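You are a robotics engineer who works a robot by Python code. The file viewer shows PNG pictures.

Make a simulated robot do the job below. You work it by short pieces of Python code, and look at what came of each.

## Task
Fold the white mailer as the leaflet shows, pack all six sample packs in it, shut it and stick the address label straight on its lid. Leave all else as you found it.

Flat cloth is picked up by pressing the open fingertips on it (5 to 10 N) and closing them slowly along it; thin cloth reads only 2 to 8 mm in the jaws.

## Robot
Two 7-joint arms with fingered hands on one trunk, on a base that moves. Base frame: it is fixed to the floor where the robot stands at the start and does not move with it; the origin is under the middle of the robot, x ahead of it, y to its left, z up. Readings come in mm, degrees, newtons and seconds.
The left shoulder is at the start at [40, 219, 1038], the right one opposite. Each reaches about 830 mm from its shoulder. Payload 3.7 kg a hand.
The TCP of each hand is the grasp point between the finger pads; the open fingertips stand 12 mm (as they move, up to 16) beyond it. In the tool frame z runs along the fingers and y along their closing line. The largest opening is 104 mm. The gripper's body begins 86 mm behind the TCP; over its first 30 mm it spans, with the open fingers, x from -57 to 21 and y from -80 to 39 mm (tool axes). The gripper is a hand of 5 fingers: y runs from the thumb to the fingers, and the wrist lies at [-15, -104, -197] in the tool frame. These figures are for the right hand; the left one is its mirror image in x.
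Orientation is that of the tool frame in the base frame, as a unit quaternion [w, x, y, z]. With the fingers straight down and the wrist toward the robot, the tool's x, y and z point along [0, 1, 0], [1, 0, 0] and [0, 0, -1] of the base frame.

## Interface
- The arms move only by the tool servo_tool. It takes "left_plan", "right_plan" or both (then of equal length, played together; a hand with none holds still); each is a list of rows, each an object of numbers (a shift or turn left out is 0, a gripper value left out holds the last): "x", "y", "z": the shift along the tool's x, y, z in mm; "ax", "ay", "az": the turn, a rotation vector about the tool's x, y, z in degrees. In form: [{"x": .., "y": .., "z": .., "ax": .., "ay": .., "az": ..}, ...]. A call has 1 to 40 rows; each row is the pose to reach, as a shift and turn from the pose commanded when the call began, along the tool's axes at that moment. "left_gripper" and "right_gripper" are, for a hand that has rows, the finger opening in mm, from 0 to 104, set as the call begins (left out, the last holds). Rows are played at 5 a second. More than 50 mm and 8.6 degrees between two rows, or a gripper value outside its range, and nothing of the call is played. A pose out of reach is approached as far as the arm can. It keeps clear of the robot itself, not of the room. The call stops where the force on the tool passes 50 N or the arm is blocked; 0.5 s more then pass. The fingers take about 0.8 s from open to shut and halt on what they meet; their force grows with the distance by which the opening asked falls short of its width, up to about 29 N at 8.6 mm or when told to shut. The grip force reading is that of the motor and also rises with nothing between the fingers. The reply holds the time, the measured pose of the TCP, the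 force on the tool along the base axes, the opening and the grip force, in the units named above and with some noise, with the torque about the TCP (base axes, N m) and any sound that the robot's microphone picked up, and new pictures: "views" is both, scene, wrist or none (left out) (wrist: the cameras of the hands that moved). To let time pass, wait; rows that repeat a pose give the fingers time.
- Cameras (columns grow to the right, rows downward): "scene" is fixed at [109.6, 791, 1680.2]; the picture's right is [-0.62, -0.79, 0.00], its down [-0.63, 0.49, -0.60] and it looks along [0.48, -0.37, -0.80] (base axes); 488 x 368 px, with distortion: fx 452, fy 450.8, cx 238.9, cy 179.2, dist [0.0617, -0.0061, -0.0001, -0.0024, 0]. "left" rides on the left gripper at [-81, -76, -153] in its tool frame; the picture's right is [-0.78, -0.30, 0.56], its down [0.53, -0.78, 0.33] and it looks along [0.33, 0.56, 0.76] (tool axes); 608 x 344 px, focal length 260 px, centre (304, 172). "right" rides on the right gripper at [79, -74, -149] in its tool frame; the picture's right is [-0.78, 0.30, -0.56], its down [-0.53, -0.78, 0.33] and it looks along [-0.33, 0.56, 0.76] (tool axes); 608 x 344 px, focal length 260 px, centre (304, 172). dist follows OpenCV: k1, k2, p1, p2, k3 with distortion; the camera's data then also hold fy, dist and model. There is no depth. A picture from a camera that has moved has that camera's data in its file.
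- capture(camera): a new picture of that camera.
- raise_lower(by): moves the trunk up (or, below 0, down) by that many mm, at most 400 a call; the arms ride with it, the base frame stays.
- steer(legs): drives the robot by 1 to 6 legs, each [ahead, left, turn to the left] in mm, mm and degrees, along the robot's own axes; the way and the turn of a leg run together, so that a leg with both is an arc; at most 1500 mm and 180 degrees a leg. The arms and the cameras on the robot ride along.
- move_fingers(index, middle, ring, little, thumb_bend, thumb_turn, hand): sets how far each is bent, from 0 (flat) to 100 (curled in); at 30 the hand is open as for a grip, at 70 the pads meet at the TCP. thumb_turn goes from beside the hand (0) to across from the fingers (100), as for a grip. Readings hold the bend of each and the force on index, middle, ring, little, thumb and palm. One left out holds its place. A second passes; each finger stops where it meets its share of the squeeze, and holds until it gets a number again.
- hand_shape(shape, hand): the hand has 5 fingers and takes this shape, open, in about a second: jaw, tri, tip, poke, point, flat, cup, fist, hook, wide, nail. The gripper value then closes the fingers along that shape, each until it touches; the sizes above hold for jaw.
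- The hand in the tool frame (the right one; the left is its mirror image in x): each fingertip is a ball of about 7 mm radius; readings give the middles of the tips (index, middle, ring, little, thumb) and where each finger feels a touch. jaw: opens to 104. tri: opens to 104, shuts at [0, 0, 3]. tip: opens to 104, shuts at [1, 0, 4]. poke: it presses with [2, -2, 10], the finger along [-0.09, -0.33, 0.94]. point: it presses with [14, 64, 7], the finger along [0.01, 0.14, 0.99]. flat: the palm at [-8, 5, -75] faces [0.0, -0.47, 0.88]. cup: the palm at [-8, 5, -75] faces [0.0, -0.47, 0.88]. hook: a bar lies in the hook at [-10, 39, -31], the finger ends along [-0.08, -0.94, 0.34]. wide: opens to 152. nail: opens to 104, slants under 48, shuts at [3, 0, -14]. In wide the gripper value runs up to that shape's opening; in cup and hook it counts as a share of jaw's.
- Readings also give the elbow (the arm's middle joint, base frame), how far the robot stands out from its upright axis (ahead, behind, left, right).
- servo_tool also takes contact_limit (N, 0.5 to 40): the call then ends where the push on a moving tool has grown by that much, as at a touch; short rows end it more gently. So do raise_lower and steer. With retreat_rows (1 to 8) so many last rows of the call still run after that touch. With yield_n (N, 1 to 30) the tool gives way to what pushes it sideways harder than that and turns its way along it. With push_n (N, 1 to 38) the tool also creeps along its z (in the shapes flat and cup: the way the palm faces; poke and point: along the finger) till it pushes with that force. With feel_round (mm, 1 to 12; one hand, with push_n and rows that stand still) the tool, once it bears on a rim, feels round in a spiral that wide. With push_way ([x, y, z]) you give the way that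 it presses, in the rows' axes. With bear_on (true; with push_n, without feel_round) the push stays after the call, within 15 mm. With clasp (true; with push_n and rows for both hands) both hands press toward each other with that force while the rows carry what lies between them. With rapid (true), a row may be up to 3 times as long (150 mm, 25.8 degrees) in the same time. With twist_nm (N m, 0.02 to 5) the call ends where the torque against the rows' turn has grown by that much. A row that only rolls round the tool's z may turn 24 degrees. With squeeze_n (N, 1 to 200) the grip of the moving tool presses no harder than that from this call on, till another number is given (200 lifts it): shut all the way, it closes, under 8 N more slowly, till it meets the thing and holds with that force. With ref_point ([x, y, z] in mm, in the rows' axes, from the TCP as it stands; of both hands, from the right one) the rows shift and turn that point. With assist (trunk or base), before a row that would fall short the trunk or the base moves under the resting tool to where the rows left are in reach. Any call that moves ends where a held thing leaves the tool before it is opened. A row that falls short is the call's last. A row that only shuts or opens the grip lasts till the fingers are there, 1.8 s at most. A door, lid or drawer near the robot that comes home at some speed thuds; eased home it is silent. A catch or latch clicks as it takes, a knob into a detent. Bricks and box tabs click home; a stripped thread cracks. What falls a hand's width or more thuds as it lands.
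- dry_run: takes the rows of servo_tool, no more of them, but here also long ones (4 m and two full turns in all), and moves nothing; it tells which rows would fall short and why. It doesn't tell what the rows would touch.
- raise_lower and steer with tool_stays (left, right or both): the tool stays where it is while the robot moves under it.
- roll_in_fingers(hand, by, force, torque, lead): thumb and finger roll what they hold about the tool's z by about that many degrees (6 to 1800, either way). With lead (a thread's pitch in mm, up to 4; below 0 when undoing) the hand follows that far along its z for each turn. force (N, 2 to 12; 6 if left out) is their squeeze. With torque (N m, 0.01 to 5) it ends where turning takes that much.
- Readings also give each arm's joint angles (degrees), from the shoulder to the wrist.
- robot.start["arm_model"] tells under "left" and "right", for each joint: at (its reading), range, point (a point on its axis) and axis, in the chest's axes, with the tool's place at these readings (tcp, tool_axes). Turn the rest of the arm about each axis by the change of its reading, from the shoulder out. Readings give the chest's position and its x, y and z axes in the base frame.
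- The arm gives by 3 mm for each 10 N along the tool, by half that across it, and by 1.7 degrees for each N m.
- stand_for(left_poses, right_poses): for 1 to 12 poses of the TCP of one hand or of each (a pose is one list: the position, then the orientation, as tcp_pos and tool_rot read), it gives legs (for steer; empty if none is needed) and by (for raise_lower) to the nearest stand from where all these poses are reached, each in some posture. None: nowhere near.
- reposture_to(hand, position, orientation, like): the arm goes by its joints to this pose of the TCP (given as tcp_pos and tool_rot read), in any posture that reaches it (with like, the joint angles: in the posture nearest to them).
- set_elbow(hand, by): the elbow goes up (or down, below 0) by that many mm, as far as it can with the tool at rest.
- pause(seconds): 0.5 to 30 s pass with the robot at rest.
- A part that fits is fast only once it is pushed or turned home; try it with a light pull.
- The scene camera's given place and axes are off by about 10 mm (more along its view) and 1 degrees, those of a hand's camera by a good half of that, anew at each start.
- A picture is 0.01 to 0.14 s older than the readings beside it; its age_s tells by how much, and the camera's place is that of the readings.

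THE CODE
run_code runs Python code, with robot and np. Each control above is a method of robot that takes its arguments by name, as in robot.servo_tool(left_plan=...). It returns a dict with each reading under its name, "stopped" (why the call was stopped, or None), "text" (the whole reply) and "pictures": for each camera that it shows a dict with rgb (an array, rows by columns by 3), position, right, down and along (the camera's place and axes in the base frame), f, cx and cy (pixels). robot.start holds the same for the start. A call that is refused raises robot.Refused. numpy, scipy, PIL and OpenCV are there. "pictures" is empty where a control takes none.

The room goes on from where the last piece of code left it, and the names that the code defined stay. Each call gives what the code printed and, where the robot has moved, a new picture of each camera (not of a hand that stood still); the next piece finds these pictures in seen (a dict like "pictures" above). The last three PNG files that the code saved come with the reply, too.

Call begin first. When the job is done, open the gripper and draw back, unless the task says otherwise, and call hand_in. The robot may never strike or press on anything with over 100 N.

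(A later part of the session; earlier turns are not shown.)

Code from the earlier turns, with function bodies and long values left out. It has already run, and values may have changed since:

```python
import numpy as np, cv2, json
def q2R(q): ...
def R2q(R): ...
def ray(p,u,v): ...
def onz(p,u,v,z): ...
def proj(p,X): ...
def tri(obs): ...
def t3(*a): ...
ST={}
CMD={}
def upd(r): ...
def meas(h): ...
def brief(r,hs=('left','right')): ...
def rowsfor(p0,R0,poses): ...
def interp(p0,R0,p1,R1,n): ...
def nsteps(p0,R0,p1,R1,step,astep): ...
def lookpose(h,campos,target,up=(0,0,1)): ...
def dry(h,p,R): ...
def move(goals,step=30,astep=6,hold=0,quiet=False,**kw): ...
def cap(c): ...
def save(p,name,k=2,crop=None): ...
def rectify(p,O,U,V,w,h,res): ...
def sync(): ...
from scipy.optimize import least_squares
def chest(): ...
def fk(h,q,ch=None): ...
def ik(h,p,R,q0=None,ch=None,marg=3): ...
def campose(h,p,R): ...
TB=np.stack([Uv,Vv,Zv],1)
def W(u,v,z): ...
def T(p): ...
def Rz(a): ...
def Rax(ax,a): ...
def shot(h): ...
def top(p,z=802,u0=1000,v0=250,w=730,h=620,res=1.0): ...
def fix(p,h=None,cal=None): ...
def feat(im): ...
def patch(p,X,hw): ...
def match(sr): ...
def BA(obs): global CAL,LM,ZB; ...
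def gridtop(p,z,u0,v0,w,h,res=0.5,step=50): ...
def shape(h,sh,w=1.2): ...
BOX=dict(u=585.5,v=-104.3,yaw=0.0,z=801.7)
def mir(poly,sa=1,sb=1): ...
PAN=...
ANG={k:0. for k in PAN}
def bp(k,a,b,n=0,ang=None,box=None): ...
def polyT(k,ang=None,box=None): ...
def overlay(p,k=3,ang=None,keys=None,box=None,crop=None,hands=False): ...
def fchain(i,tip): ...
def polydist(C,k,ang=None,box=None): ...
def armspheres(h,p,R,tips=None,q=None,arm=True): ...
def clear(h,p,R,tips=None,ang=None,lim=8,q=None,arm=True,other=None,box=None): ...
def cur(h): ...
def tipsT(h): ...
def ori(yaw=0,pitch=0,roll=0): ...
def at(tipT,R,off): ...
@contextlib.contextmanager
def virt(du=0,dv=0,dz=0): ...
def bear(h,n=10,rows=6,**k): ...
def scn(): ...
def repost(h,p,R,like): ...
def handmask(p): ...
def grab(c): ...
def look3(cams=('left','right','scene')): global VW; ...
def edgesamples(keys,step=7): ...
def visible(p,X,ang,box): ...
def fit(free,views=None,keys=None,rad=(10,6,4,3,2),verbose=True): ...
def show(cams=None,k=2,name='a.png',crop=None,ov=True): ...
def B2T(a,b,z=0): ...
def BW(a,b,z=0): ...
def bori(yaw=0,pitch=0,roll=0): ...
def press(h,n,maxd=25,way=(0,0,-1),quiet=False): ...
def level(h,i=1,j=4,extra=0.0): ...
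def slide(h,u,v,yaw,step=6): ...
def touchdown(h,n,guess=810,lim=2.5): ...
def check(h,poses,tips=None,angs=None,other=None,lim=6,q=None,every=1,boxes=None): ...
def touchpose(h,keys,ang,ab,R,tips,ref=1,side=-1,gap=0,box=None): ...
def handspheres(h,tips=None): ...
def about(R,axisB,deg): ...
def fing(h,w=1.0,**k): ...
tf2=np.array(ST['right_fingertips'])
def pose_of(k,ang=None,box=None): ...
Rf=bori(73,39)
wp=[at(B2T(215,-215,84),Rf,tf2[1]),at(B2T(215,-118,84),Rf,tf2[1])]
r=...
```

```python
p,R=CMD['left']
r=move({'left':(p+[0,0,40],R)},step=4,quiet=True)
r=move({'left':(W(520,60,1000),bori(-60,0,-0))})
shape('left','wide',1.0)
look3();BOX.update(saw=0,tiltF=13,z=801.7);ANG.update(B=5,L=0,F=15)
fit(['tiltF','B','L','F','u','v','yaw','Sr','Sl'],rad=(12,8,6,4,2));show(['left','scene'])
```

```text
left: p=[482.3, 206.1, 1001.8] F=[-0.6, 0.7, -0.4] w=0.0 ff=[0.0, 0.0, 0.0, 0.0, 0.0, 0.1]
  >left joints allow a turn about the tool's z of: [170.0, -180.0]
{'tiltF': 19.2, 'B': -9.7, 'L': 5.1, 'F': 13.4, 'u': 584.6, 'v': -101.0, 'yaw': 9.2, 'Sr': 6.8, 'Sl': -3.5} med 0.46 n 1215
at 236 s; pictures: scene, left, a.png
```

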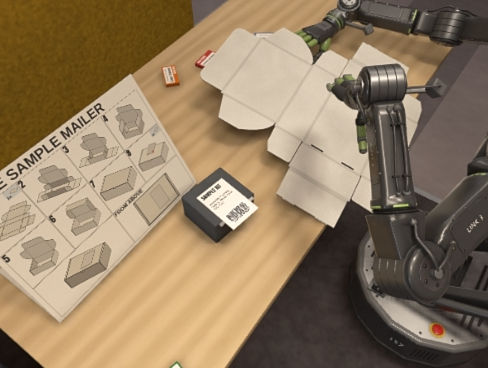

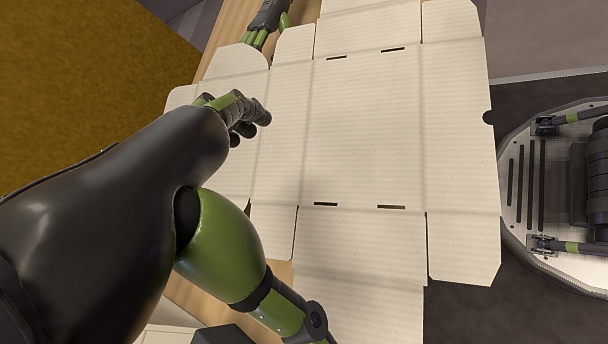

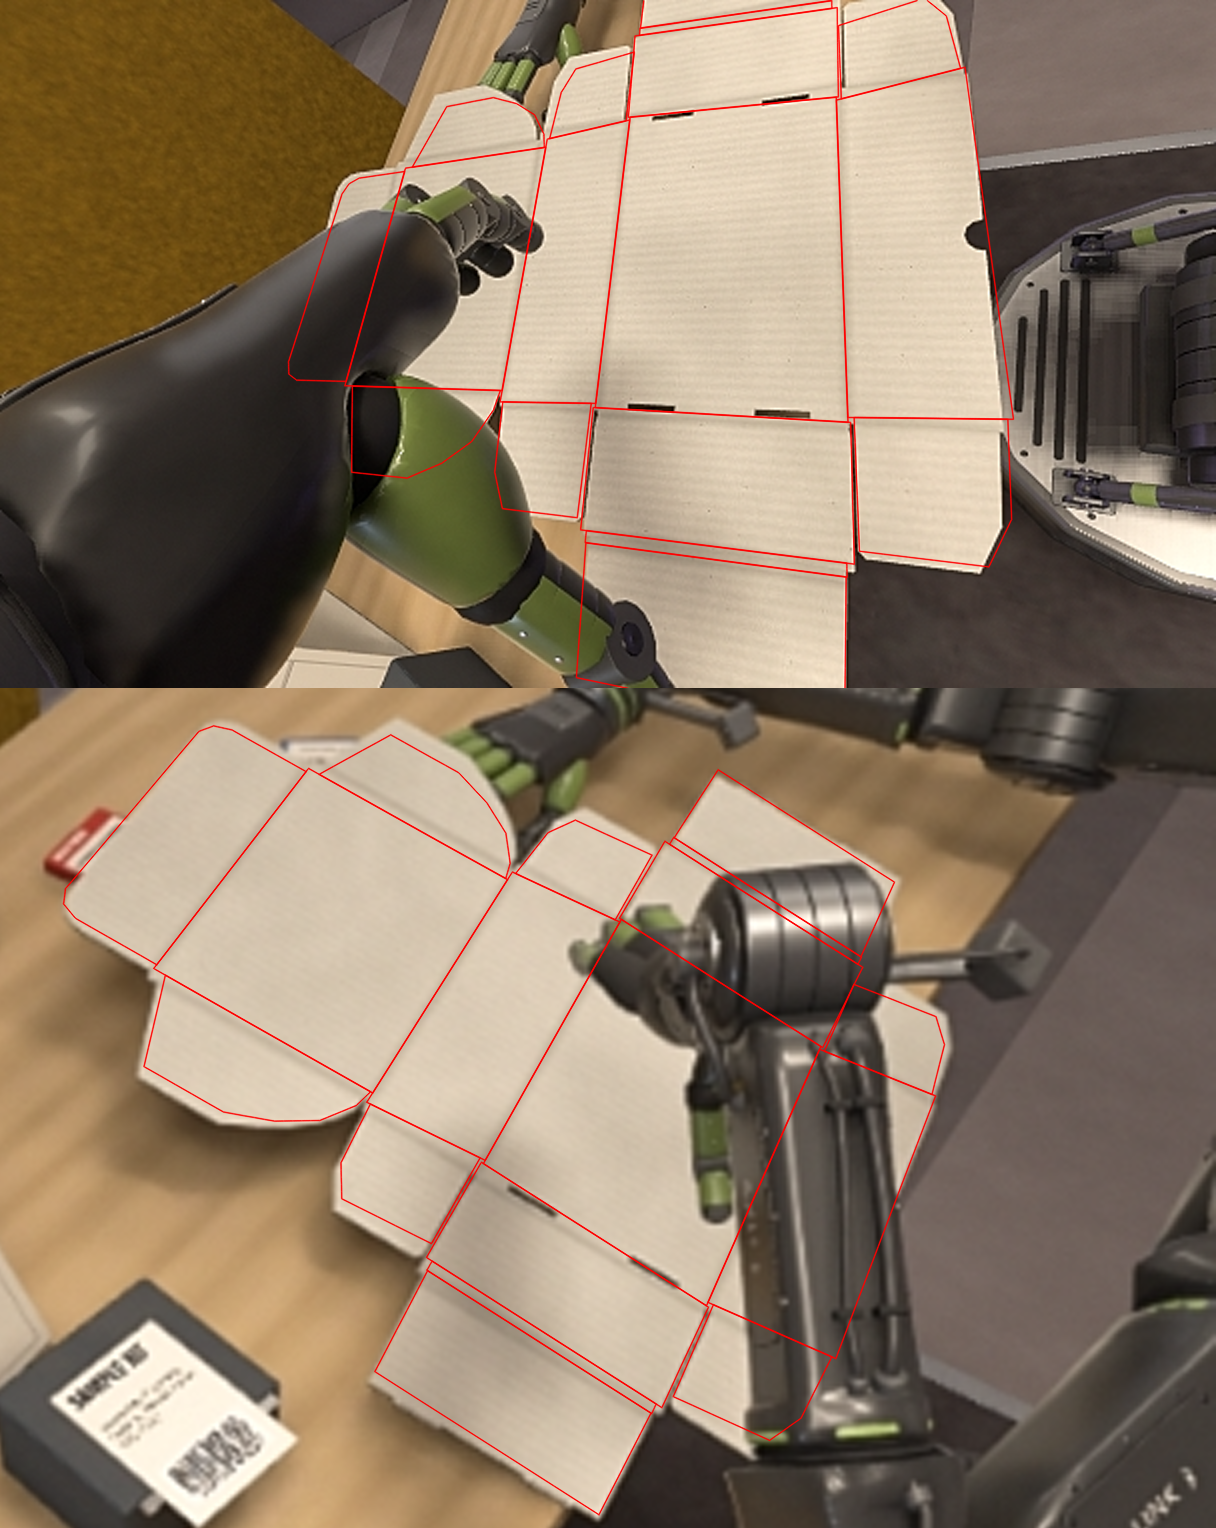

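```python
BOX.update(u=584,v=-102,yaw=9,tiltF=17);ANG.update(B=-4,L=0,F=13,Sr=0,Sl=0)
tw=np.array(ST['left_fingertips'])
Rh=bori(-85,1)
def holdpose(h,a,b,z,R,tips):
    return at(B2T(a,b,z),R,(np.array(tips[1])+np.array(tips[4]))/2)
wp=[holdpose('left',-2,-5,70,Rh,tw),holdpose('left',-2,-5,8,Rh,tw)]
q=check('left',wp,tw,[{},{'B':85,'L':12}],boxes=[BOX,dict(BOX,tiltF=0)],lim=25)
r=move({'left':wp[0]},step=20)
r=move({'left':holdpose('left',-2,-5,22,Rh,tw)},step=4,contact_limit=6);brief(r,['right'])
look3(('right','scene'));show(ov=False)
```

```text
l 0 [ 577.6 -109.5  857.8] [ 61  47 -52 120  88 -75 -11]  {}
l 1 [ 577.6 -109.5  795.8] [ 54  48 -56 119  81 -69 -15]  {'base': (-0.6, 'thumb3'), 'L': (23.9, 'fore'), 'Dl': (24.8, 'fore'), 'table': (1.9, 'thumb3')}
left: p=[584.5, 56.5, 857.1] F=[0.1, -0.6, 0.2] w=151.8 ff=[0.1, 0.0, 0.0, 0.1, 0.1, 0.1]
  >left joints allow a turn about the tool's z of: [180.0, -160.0]
left: p=[587.4, 56.3, 810.3] F=[-0.7, 0.6, 5.3] w=151.8 ff=[0.1, 4.5, 0.1, 0.1, 0.0, 0.1]
  >left joints allow a turn about the tool's z of: [180.0, -150.0]
right: p=[847.6, -22.3, 805.0] F=[1.1, 0.1, -1.7] w=51.0 ff=[2.3, 0.1, 0.0, 0.0, 0.0, 0.1]
  >left joints allow a turn about the tool's z of: [180.0, -150.0]
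at 242 s; pictures: scene, left, a.png
```

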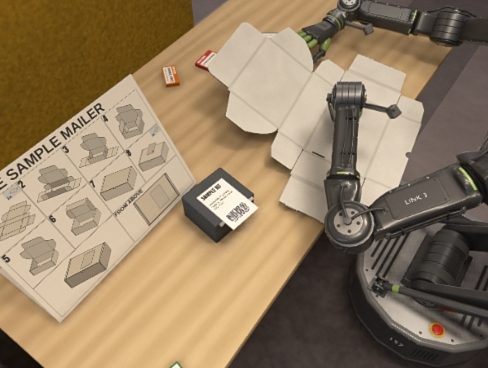

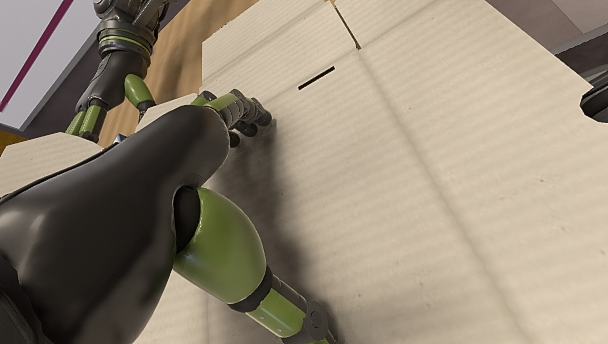

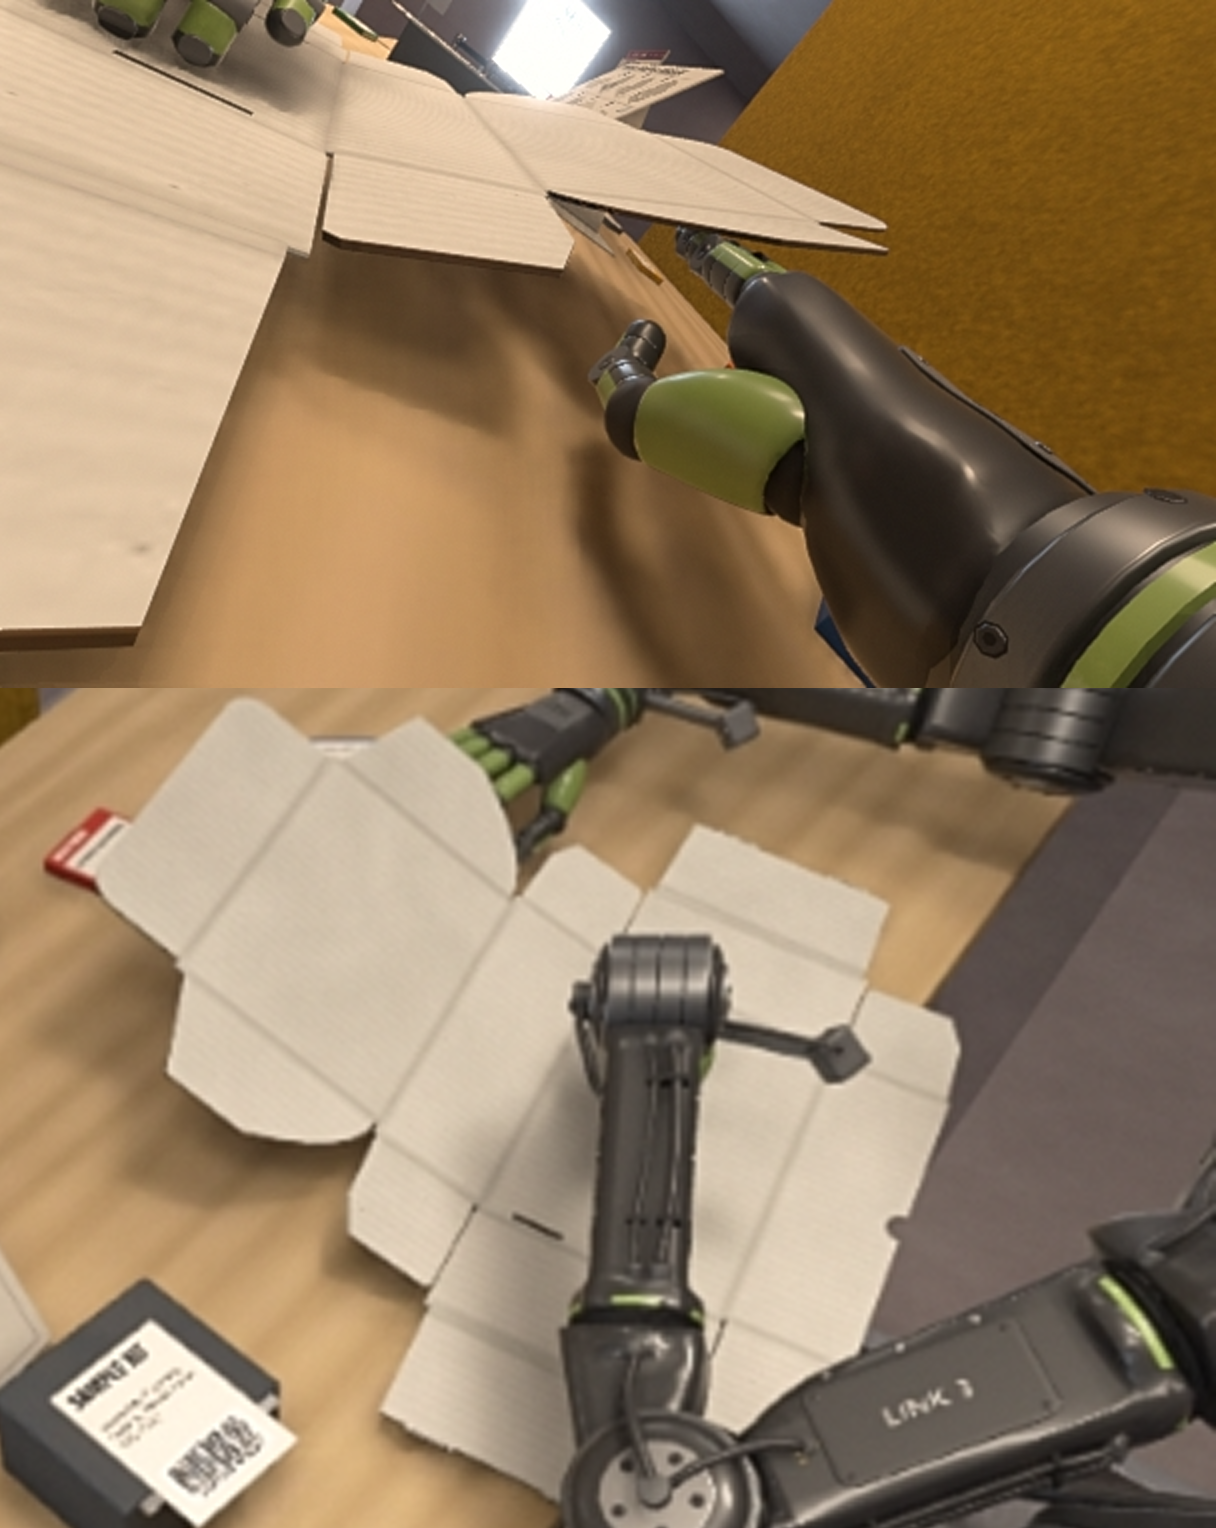

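```python
r=move({'left':holdpose('left',-2,-5,10,Rh,tw)},step=3,contact_limit=10,quiet=True)
press('left',15);brief(ST|{'text':''});print(tipsT('left')[:,2])
look3();BOX.update(tiltF=0);ANG.update(B=28,L=8,Dr=5)
fit(['B','L','Dr','F','u','v','yaw'],rad=(12,8,6,4,2));show(['right','scene'])
```

```text
left press 9.0 F [-2.9  2.5 14.8] [0.0, 7.3, 0.0, 0.1, 8.0, 0.0] z 794.1
left: p=[587.2, 55.3, 794.1] F=[-3.5, 1.6, 14.8] w=152.0 ff=[0.0, 7.3, 0.0, 0.1, 8.0, 0.0]
right: p=[846.9, -22.9, 804.3] F=[0.2, -0.7, -1.4] w=46.5 ff=[1.9, 0.1, 0.1, 0.0, 0.0, 0.0]
  >
[810.2 809.8 812.1 832.3 808.6]
{'B': 31.1, 'L': 4.9, 'Dr': 18.1, 'F': 1.4, 'u': 572.3, 'v': -94.1, 'yaw': 10.6} med 0.43 n 1067
at 248 s; pictures: scene, left, a.png
```

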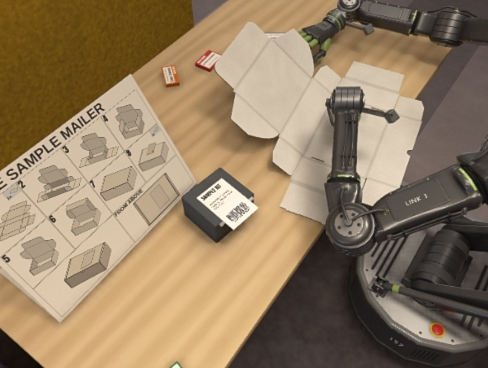

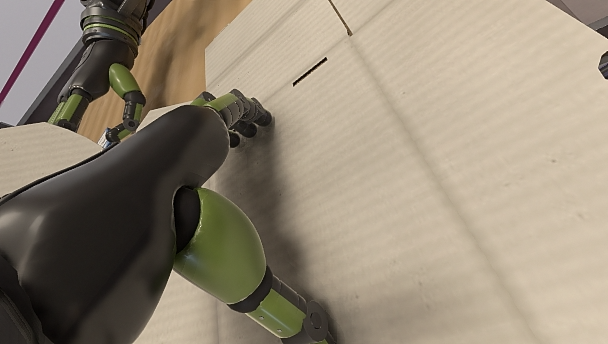

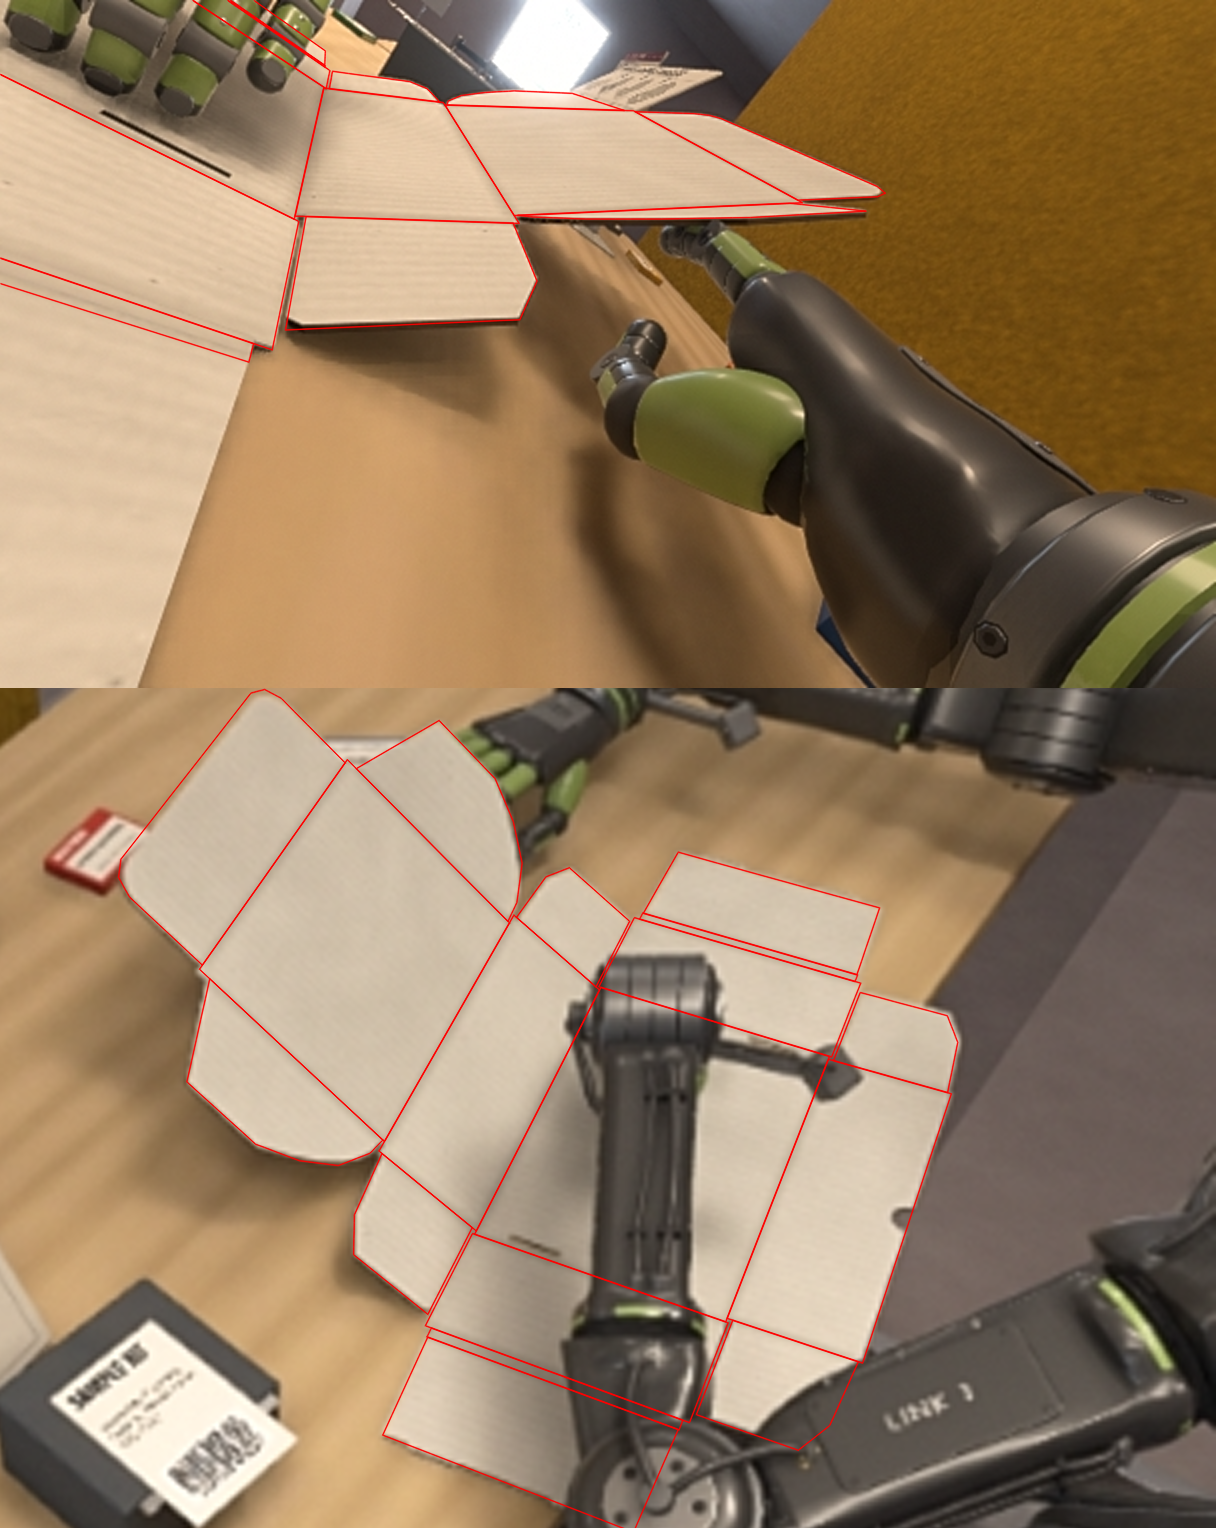

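```python
def lidpose(th,L=8,r=228,b=-85):
    yw=np.interp(th,[28,70,85],[72,86,90]);ro=np.interp(th,[28,85,130,150],[0,30,60,70])
    Rf=about(bori(yw,39),[0,-1,0],ro)
    an={'B':th,'L':L,'Dr':0};return touchpose('right',['L','Dr','B','EBr'],an,(r,b),Rf,tf2,ref=1)[0],an
ths=[33,40,50,60,70]
pp=[lidpose(t) for t in ths]
check('right',[p for p,a in pp],tf2,[a for p,a in pp],lim=15,other=cur('left'))
for t in(70,80,85): print(t,clear('left',*meas('left'),None,{'B':t,'L':10},lim=30,q=ST['left_joint angles']))
r=move({'right':[p for p,a in pp[:3]]},step=6,astep=3,contact_limit=8,hold=2);brief(r,['left'])
look3();ANG.update(B=50,L=8,Dr=5)
fit(['B','L','Dr','F','u','v','yaw'],rad=(12,8,6,4,2));show(['right','scene'])
```

```text
r 0 [ 789.3 -205.8  783.2] [ 59  16 -49  46 123 -64 -87]  {'L': (2.5, 'index2'), 'EBr': (11.4, 'thumb1'), 'Dr': (-0.0, 'index1'), 'table': (-4.0, 'thumb1')}
r 1 [ 789.4 -207.   797.6] [ 60  16 -48  47 124 -66 -90]  {'L': (3.3, 'index2'), 'EBr': (14.4, 'thumb1'), 'Dr': (0.1, 'palm'), 'table': (8.4, 'thumb1')}
r 2 [ 786.1 -209.1  817.9] [ 60  17 -47  49 124 -69 -94]  {'L': (3.5, 'index2'), 'Dr': (0.1, 'palm')}
r 3 [ 777.3 -212.   837.6] [ 61  19 -47  53 124 -70 -96]  {'L': (1.7, 'index2'), 'Dr': (0.0, 'palm')}
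r 4 [ 765.5 -215.2  854.6] [ 60  21 -46  58 124 -71 -98]  {'L': (0.7, 'index2'), 'Dr': (0.0, 'index1')}
70 {'base': (-0.9, 'thumb3'), 'B': (29.4, 'little3'), 'Sr': (18.9, 'middle3'), 'table': (1.6, 'thumb3')}
80 {'base': (-0.9, 'thumb3'), 'B': (25.6, 'little3'), 'Sr': (18.9, 'middle3'), 'table': (1.6, 'thumb3')}
85 {'base': (-0.9, 'thumb3'), 'B': (23.3, 'little3'), 'L': (15.5, 'fore'), 'T': (29.3, 'fore'), 'Dl': (19.9, 'fore'), 'Sr': (18.9, 'middle3'), 'table': (1.6, 'thumb3')}
right: p=[815.7, 19.6, 819.8] F=[2.3, -0.8, -0.9] w=51.0 ff=[2.1, 0.0, 0.0, 0.0, 0.1, 0.0]
  >right joints allow a turn about the tool's z of: [50.0, -20.0]
left: p=[587.1, 55.0, 794.6] F=[-2.1, -0.1, 15.5] w=152.0 ff=[0.0, 7.1, 0.1, 0.0, 7.4, 0.0]
  >right joints allow a turn about the tool's z of: [50.0, -20.0]
{'B': 47.3, 'L': 3.6, 'Dr': 12.1, 'F': 0.5, 'u': 571.7, 'v': -94.6, 'yaw': 10.7} med 0.43 n 1006
at 253 s; pictures: scene, right, a.png
```

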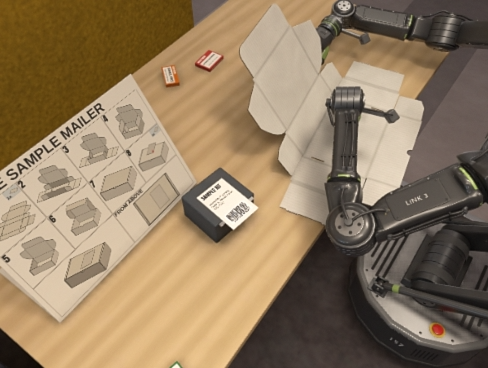

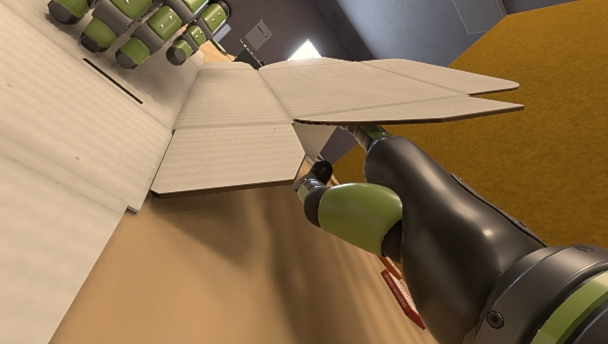

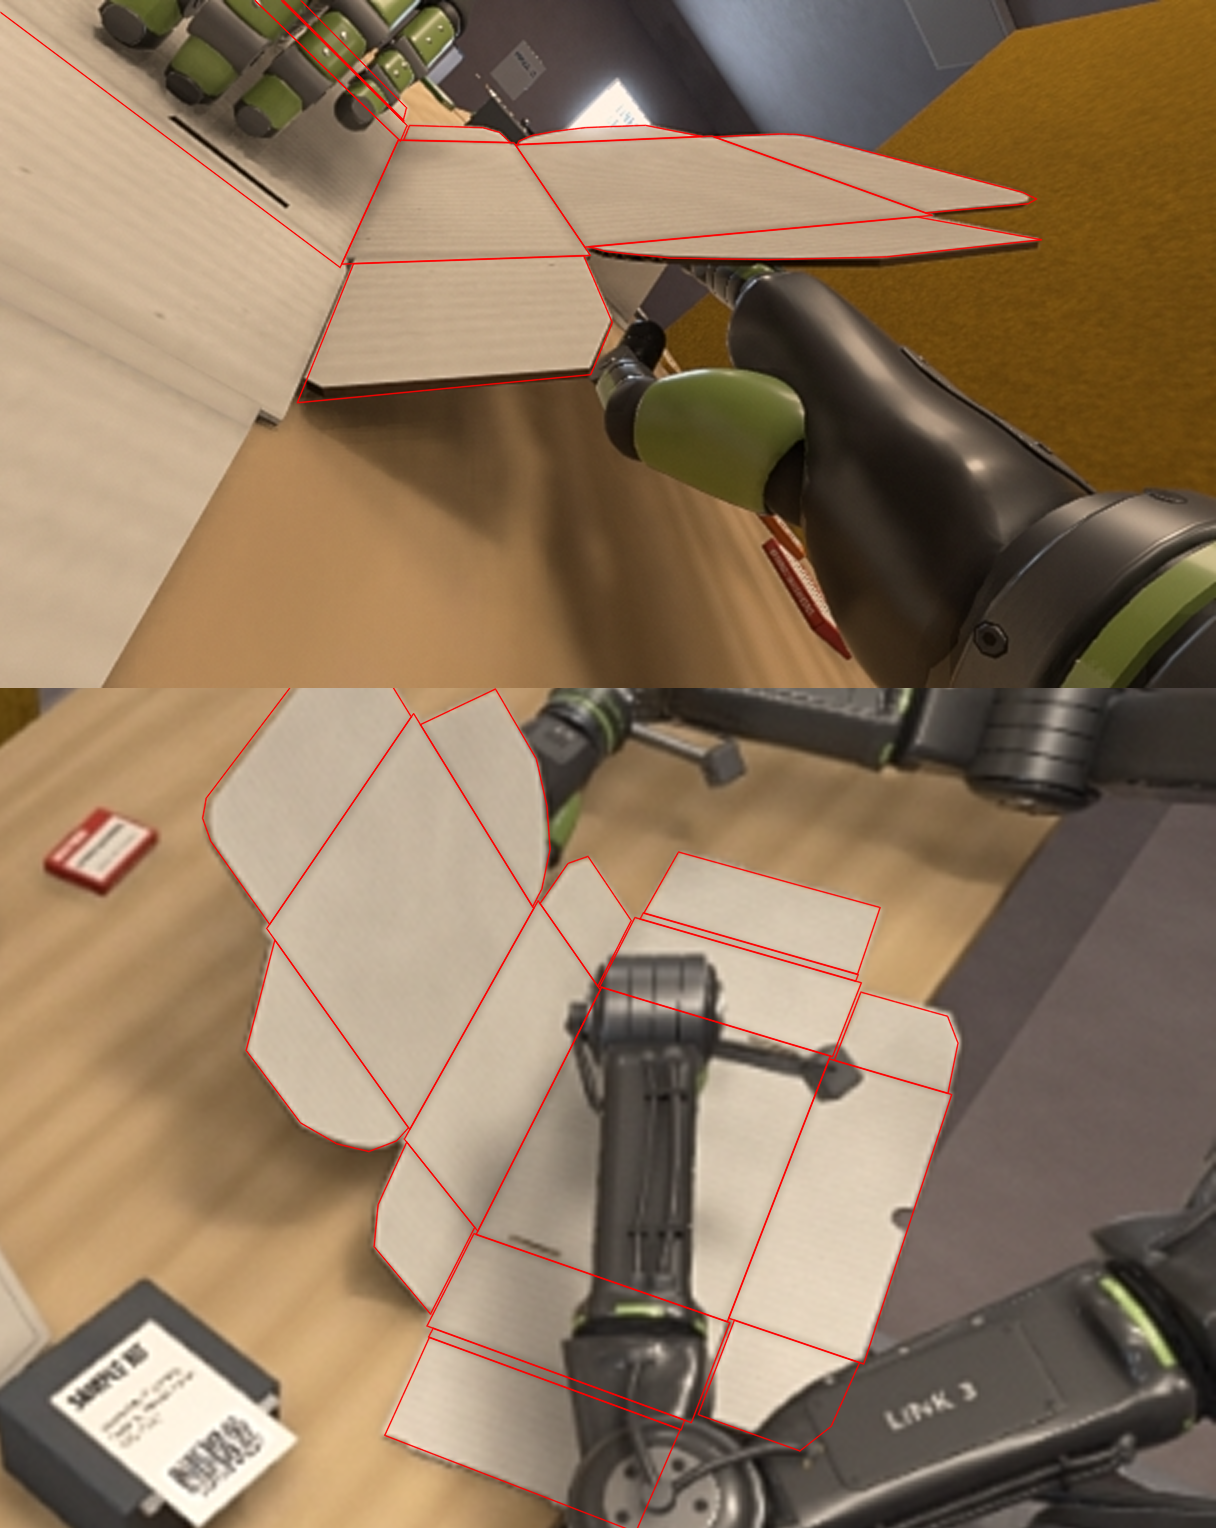

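```python
pp=[lidpose(t) for t in(60,70,80,90)]
r=move({'right':[p for p,a in pp]},step=6,astep=3,contact_limit=6,hold=2);brief(r,['left'])
look3();ANG.update(B=87,L=4,Dr=12)
fit(['B','L','Dr','u','v','yaw'],rad=(12,8,6,4,2))
for t in(75,60,45):
    r=move({'right':lidpose(t)[0]},step=8,astep=3,hold=3,quiet=True);print(t,T(r['right_ft_force']),r['right_finger forces'])
    look3();ANG.update(B=max(t,ANG['B']-12))
    fit(['B','L','Dr'],rad=(12,8,6,4,2))
show(['right','scene'])
```

```text
right: p=[768.9, -7.1, 879.3] F=[1.7, 1.0, -0.8] w=52.1 ff=[1.5, 0.0, 0.1, 0.0, 0.0, 0.0]
  >right joints allow a turn about the tool's z of: [60.0, -100.0]
left: p=[587.5, 55.1, 795.0] F=[-2.0, 0.0, 14.6] w=151.9 ff=[0.1, 7.8, 0.0, 0.0, 7.3, 0.1]
  >right joints allow a turn about the tool's z of: [60.0, -100.0]
{'B': 91.6, 'L': -1.3, 'Dr': 562.3, 'u': 572.3, 'v': -94.1, 'yaw': 10.4} med 0.39 n 692
75 [0.4 0.3 0.3] [1.0, 0.0, 0.1, 0.0, 0.1, 0.0]
{'B': 75.8, 'L': 2.6, 'Dr': 574.8} med 0.38 n 881
60 [ 0.7 -0.  -0.1] [0.4, 0.0, 0.0, 0.1, 0.0, 0.0]
{'B': 63.5, 'L': -0.6, 'Dr': 573.6} med 0.4 n 914
45 [ 0.5  0.2 -0.1] [0.0, 0.1, 0.1, 0.0, 0.0, 0.1]
{'B': 49.9, 'L': -0.4, 'Dr': 5.8} med 0.41 n 931
at 264 s; pictures: scene, right, a.png
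```

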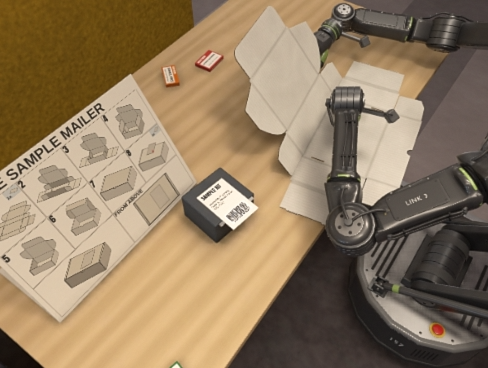

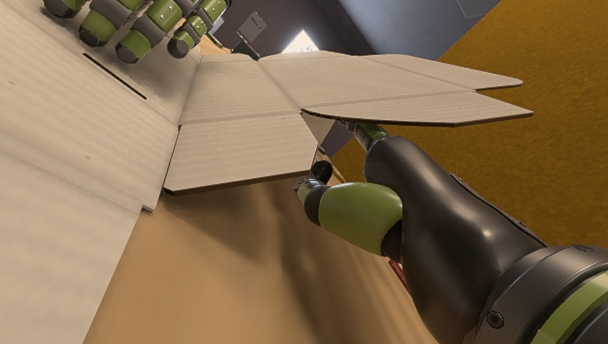

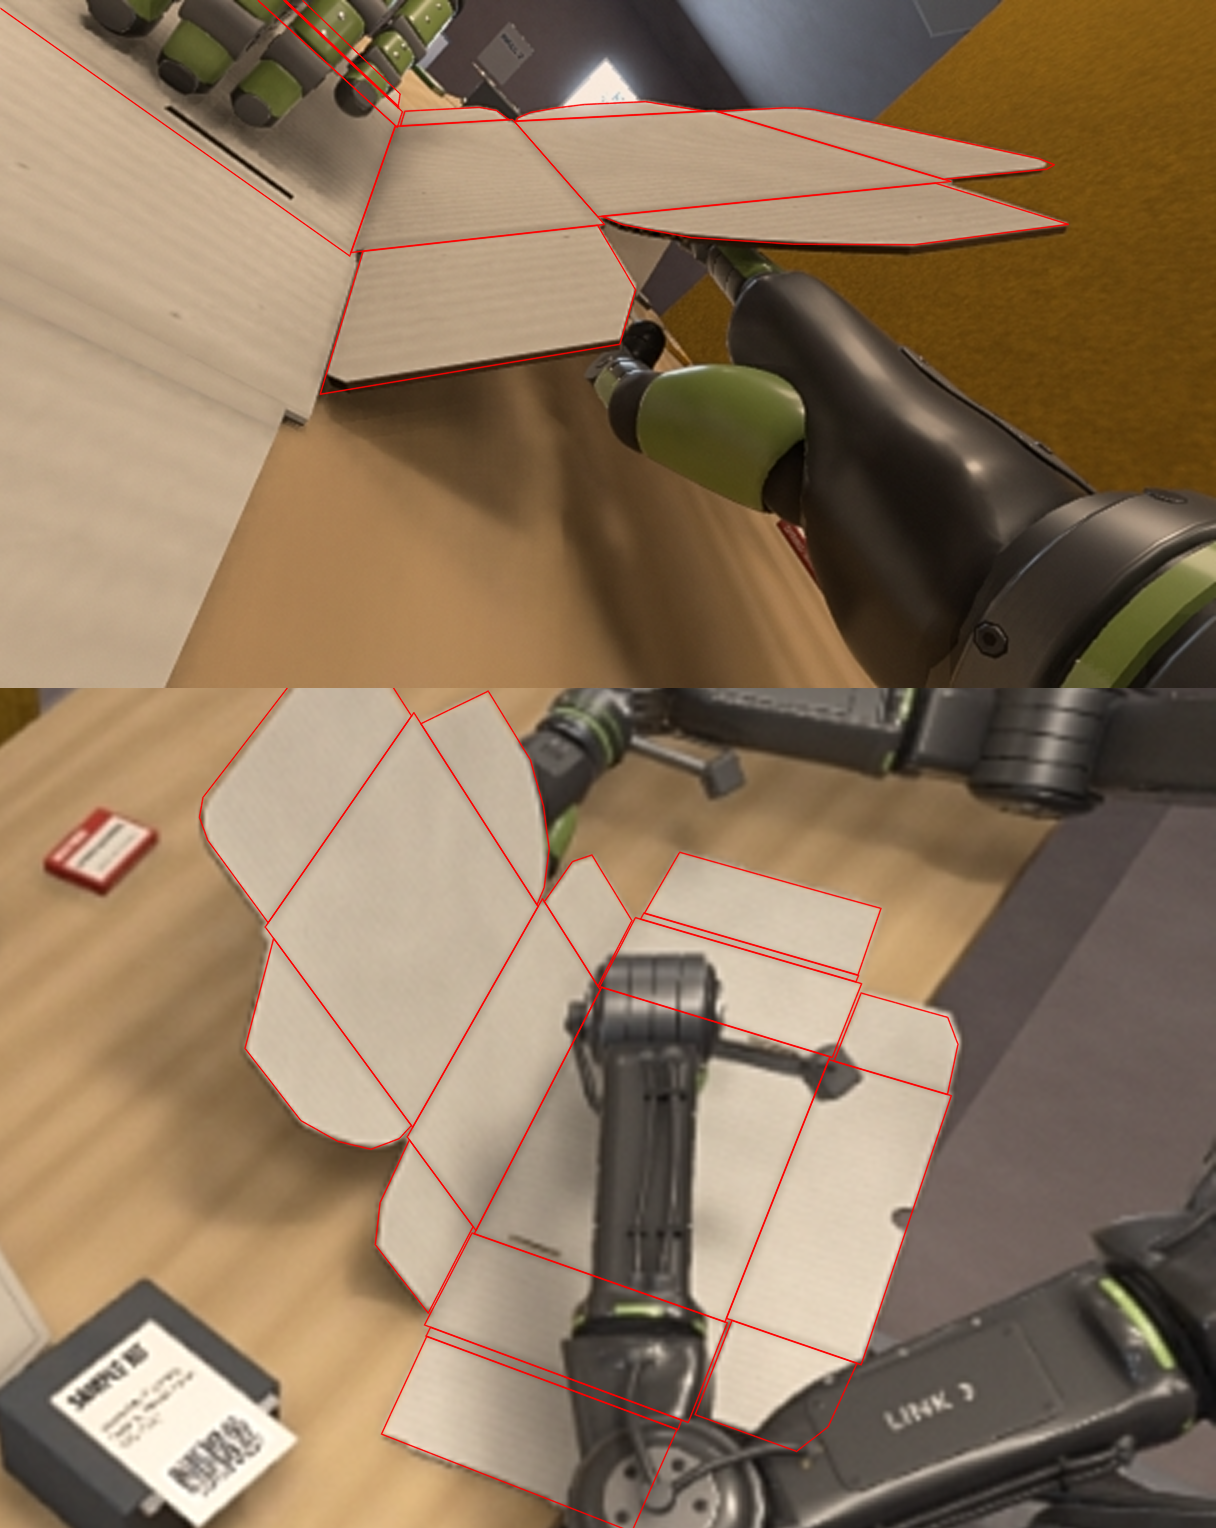

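```python
import inspect
def fit(free,views=None,keys=None,rad=(10,6,4,3,2),verbose=True,maxd=22):
    views=views or list(VW.values());keys=keys or list(PAN)
    ES=edgesamples(keys);ks=np.array([e[0] for e in ES]);AB=np.array([[*e[1],0] for e in ES]);DD=np.array([[*e[2],0] for e in ES])
    def unpack(x):
        box=dict(BOX);ang=dict(ANG)
        for f,v in zip(free,x): (box if f in BOX else ang)[f]=float(v)
        return ang,box
    def pts(x):
        ang,box=unpack(x);X=np.zeros_like(AB);D=np.zeros_like(AB)
        for k in keys:
            R,t=pose_of(k,ang,box);m=ks==k;X[m]=AB[m]@R.T+t;D[m]=DD[m]@R.T
        return X,D
    x=np.array([(BOX if f in BOX else ANG)[f] for f in free],float);x00=x.copy()
    G=[cv2.GaussianBlur(p['rgb'].astype(np.float32),(0,0),0.8) for p in views]
    for rd in rad:
      for it in range(2):
        X,D=pts(x);ang,box=unpack(x);M=[]
        for p,g in zip(views,G):
            H,Wd=g.shape[:2];Xw=X@TB.T;uv=proj(p,Xw);d=proj(p,(X+D)@TB.T)-uv;d/=np.linalg.norm(d,axis=1)[:,None]+1e-9;n=np.c_[-d[:,1],d[:,0]]
            ok=((Xw-p['position'])@p['along']>30)&(uv[:,0]>3)&(uv[:,0]<Wd-4)&(uv[:,1]>3)&(uv[:,1]<H-4)&visible(p,X,ang,box)
            idx=np.where(ok)[0];idx=idx[p['mask'][uv[idx,1].astype(int),uv[idx,0].astype(int)]==0]
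            if len(idx)==0: M.append(None);continue
            ss=np.arange(-rd-.5,rd+.51,.5);P=uv[idx,None]+ss[None,:,None]*n[idx,None]
            val=cv2.remap(g,P[...,0].astype(np.float32),P[...,1].astype(np.float32),cv2.INTER_LINEAR,borderMode=cv2.BORDER_REPLICATE)
            gr=np.abs(val[:,2:]-val[:,:-2])@np.array([.25,.25,.5]);gr2=gr*np.exp(-.5*(ss[1:-1]/(rd*1.0))**2)
            j=gr2.argmax(1);mx=gr[np.arange(len(j)),j];good=(mx>6)&(j>0)&(j<gr.shape[1]-1)
            M.append((idx[good],P[np.arange(len(j)),j+1][good],n[idx][good],np.minimum(1,mx[good]/15)))
        def f(x):
            X,_=pts(x);r=[(x-x00)*0.05]
            for p,m in zip(views,M):
                if m is not None and len(m[0]): r.append(((proj(p,X[m[0]]@TB.T)-m[1])*m[2]).sum(1)*m[3])
            return np.concatenate(r)
        lo=np.maximum(x-6,x00-maxd)-1e-6;hi=np.minimum(x+6,x00+maxd)+1e-6
        r=least_squares(f,x,loss='cauchy',f_scale=max(.6,rd/4),max_nfev=8,bounds=(lo,hi));x=r.x
    ang,box=unpack(x);ANG.update(ang);BOX.update(box)
    if verbose: print({f:round(float(v),1) for f,v in zip(free,x)},'med',round(float(np.median(abs(r.fun))),2),'n',len(r.fun))
r=move({'left':(CMD['left'][0]+[0,0,40],None)},step=8,quiet=True)
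r=move({'left':(BW(-50,110,110),bori(-80,10))},quiet=True)
shape('left','flat',1.5);tfl=np.array(ST['left_fingertips']);print(tfl)
for pit in(14,20):
    Rl=bori(-82,pit)
    pz=at(B2T(-12,55,8),Rl,tfl[1]);print(((pz[0]+tfl@Rl.T)@TB)[:,2])
    check('left',[pz],tfl,[{'B':134,'L':5}],lim=25)
pp=[lidpose(t,L=5) for t in(60,90,110,120,132)]
check('right',[p for p,a in pp],tf2,[a for p,a in pp],lim=15,other=armspheres('left',*pz,tfl))
```

```text
[[-12.4  96.6 -25. ]
 [ 10.4 105.6 -20.4]
 [ 31.3  98.2 -24.2]
 [ 55.   74.  -33.5]
 [-41.   56.6 -47.6]]
[812.  809.7 811.6 814.8 824.2]
l 0 [509.8  47.  764.4] [ 32  91 -55 123 129 -37 -71]  {'base': (0.2, 'middle3'), 'F': (15.9, 'thumb2'), 'B': (12.3, 'little1'), 'L': (16.6, 'little1'), 'EFl': (16.5, 'thumb2'), 'EBl': (8.8, 'palm'), 'Dl': (8.2, 'palm'), 'Sl': (16.3, 'thumb2'), 'table': (2.7, 'middle3')}
[810.9 809.7 810.7 811.2 818.5]
l 0 [511.4  42.  754.4] [ 31  90 -60 120 142 -35 -87]  {'base': (0.2, 'middle3'), 'F': (8.0, 'thumb2'), 'B': (17.1, 'little1'), 'L': (23.4, 'little1'), 'EFl': (8.7, 'thumb2'), 'EBl': (13.9, 'palm'), 'Dl': (19.7, 'palm'), 'Sl': (8.2, 'thumb2'), 'Rl': (21.6, 'thumb1'), 'Il': (24.3, 'thumb1'), 'table': (2.7, 'middle3')}
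r 0 [ 778.2 -212.5  835.4] [ 61  19 -47  53 125 -70 -97]  {'L': (1.3, 'index2'), 'Dr': (-0.0, 'index1')}
r 1 [ 737.9 -221.9  876.6] [  57   27  -45   72  123  -69 -103]  {'L': (0.0, 'index2'), 'Dr': (0.3, 'index2')}
r 2 [ 703.3 -228.2  886. ] [  49   33  -40   88  121  -62 -109]  {'L': (-0.0, 'index2'), 'EBr': (11.9, 'thumb2'), 'Dr': (0.4, 'index2')}
r 3 [ 685.8 -231.5  885.4] [  45   35  -38   95  120  -59 -115]  {'L': (0.0, 'index2'), 'EBr': (9.1, 'thumb2'), 'Dr': (0.4, 'index2')}
r 4 [ 665.5 -235.2  879.9] [  38   37  -35  101  119  -56 -122]  {'L': (-0.0, 'index2'), 'EBr': (6.1, 'thumb2'), 'Dr': (0.4, 'index2')}
at 269 s; pictures: scene, left
```

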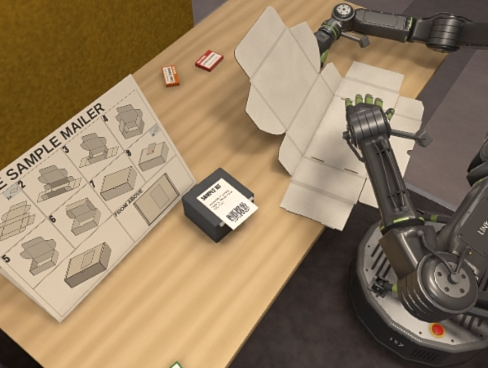

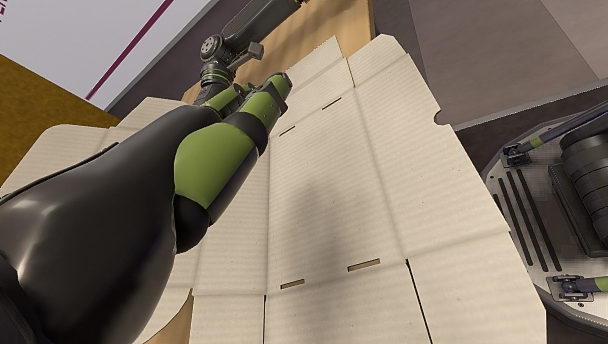

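```python
Rl=bori(-78,18)
pz=at(B2T(-10,50,28),Rl,tfl[1])
r=move({'left':pz},step=15,astep=4);print(ST['left_joint angles'])
touchdown('left',12);print(tipsT('left'))
look3();fit(['B','L','Dr','u','v','yaw'],rad=(8,6,4,2))
print(clear('left',*meas('left'),None,{'B':134,'L':5},lim=25,q=ST['left_joint angles']))
```

```text
left: p=[478.1, 178.3, 778.6] F=[0.3, 0.0, 0.8] w=96.0 ff=[0.0, 0.0, 0.0, 0.0, 0.1, 0.0]
  >left joints allow a turn about the tool's z of: [170.0, -20.0]
[32.5, 93.9, -57.4, 126.2, 134.8, -31.2, -73.2]
touch True [809.7 808.4 809.2 812.9 818.7]
left press 8.0 F [-1.   1.  11.5] [2.1, 7.1, 2.3, 0.0, 0.1, 0.0] z 753.0
[[529.5 -46.1 808.9]
 [555.8 -48.9 808. ]
 [571.8 -30.7 809.2]
 [583.1   1.4 812.2]
 [485.6 -15.6 816.8]]
{'B': 50.4, 'L': -1.1, 'Dr': 5.5, 'u': 572.6, 'v': -94.1, 'yaw': 10.4} med 0.43 n 1321
{'base': (-1.5, 'middle3'), 'F': (6.2, 'thumb2'), 'B': (18.0, 'little1'), 'L': (22.4, 'little1'), 'EFl': (8.0, 'thumb2'), 'EBl': (18.4, 'little1'), 'Dl': (20.9, 'palm'), 'Sl': (8.2, 'thumb2'), 'Rl': (23.9, 'thumb1'), 'table': (1.0, 'middle3')}
at 278 s; pictures: scene, left
```

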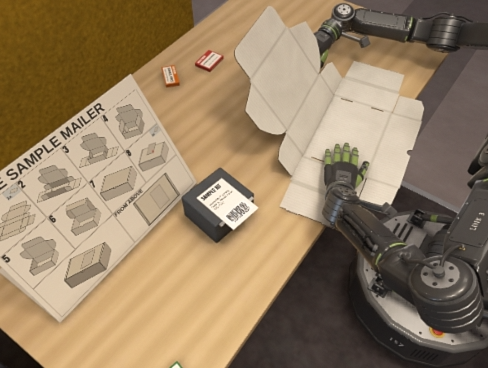

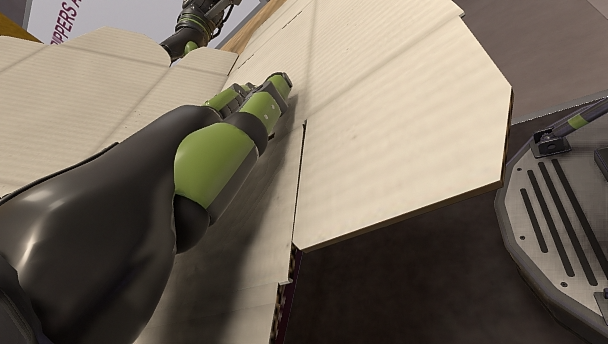

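```python
press('left',15)
r=move({'right':[lidpose(t,L=5)[0] for t in(60,70,80,90,100,110)]},step=8,astep=3,contact_limit=6,hold=1);brief(r,['left'])
look3();ANG.update(B=108,L=3,Dr=10);fit(['B','L','u','v','yaw'],rad=(10,6,4,2))
r=move({'right':[lidpose(t,L=5)[0] for t in(120,130)]},step=6,astep=3,contact_limit=6,hold=4);brief(r,['left'])
look3();ANG.update(B=128,L=3,Dr=10);fit(['B','L','u','v','yaw'],rad=(10,6,4,2));show(['right','scene'],name='b.png')
r=move({'right':[lidpose(t,L=5)[0] for t in(115,100,85,72)]},step=8,astep=3,hold=2)
look3();ANG.update(B=90,L=0,Dr=5);fit(['B','L','Dr','u','v','yaw'],rad=(12,8,6,4,2));show(['right','scene'])
```

```text
left press 2.4 F [-1.8  3.1 13.9] [3.8, 7.4, 2.7, 0.0, 0.0, 0.0] z 750.9
right: p=[738.2, -23.0, 885.9] F=[1.4, 0.3, -0.5] w=57.3 ff=[1.1, 0.0, 0.0, 0.1, 0.0, 0.0]
  >right joints allow a turn about the tool's z of: [110.0, -240.0]
left: p=[480.2, 173.6, 750.9] F=[-0.8, 1.4, 13.9] w=96.1 ff=[2.6, 9.8, 1.8, 0.0, 0.1, 0.1]
  >right joints allow a turn about the tool's z of: [110.0, -240.0]
{'B': 107.9, 'L': 6.8, 'u': 572.0, 'v': -94.1, 'yaw': 10.6} med 0.42 n 786
right: p=[708.0, -38.0, 881.6] F=[0.2, 1.1, 1.6] w=44.2 ff=[1.5, 0.0, 0.1, 0.1, 0.1, 0.0]
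  >right joints allow a turn about the tool's z of: [140.0, -230.0]
left: p=[479.9, 173.5, 751.1] F=[-0.8, 2.0, 13.3] w=0.2 ff=[3.0, 9.8, 1.2, 0.0, 0.1, 0.0]
  >right joints allow a turn about the tool's z of: [140.0, -230.0]
{'B': 130.1, 'L': 5.2, 'u': 571.7, 'v': -93.5, 'yaw': 10.6} med 0.42 n 831
right: p=[795.9, 6.7, 855.3] F=[0.7, -0.2, 0.4] w=50.5 ff=[0.0, 0.1, 0.0, 0.0, 0.0, 0.0]
  >right joints allow a turn about the tool's z of: [50.0, -90.0]
{'B': 101.9, 'L': -22.0, 'Dr': -11.8, 'u': 570.2, 'v': -92.1, 'yaw': 10.5} med 0.42 n 997
at 293 s; pictures: scene, right, left, b.png, a.png
```

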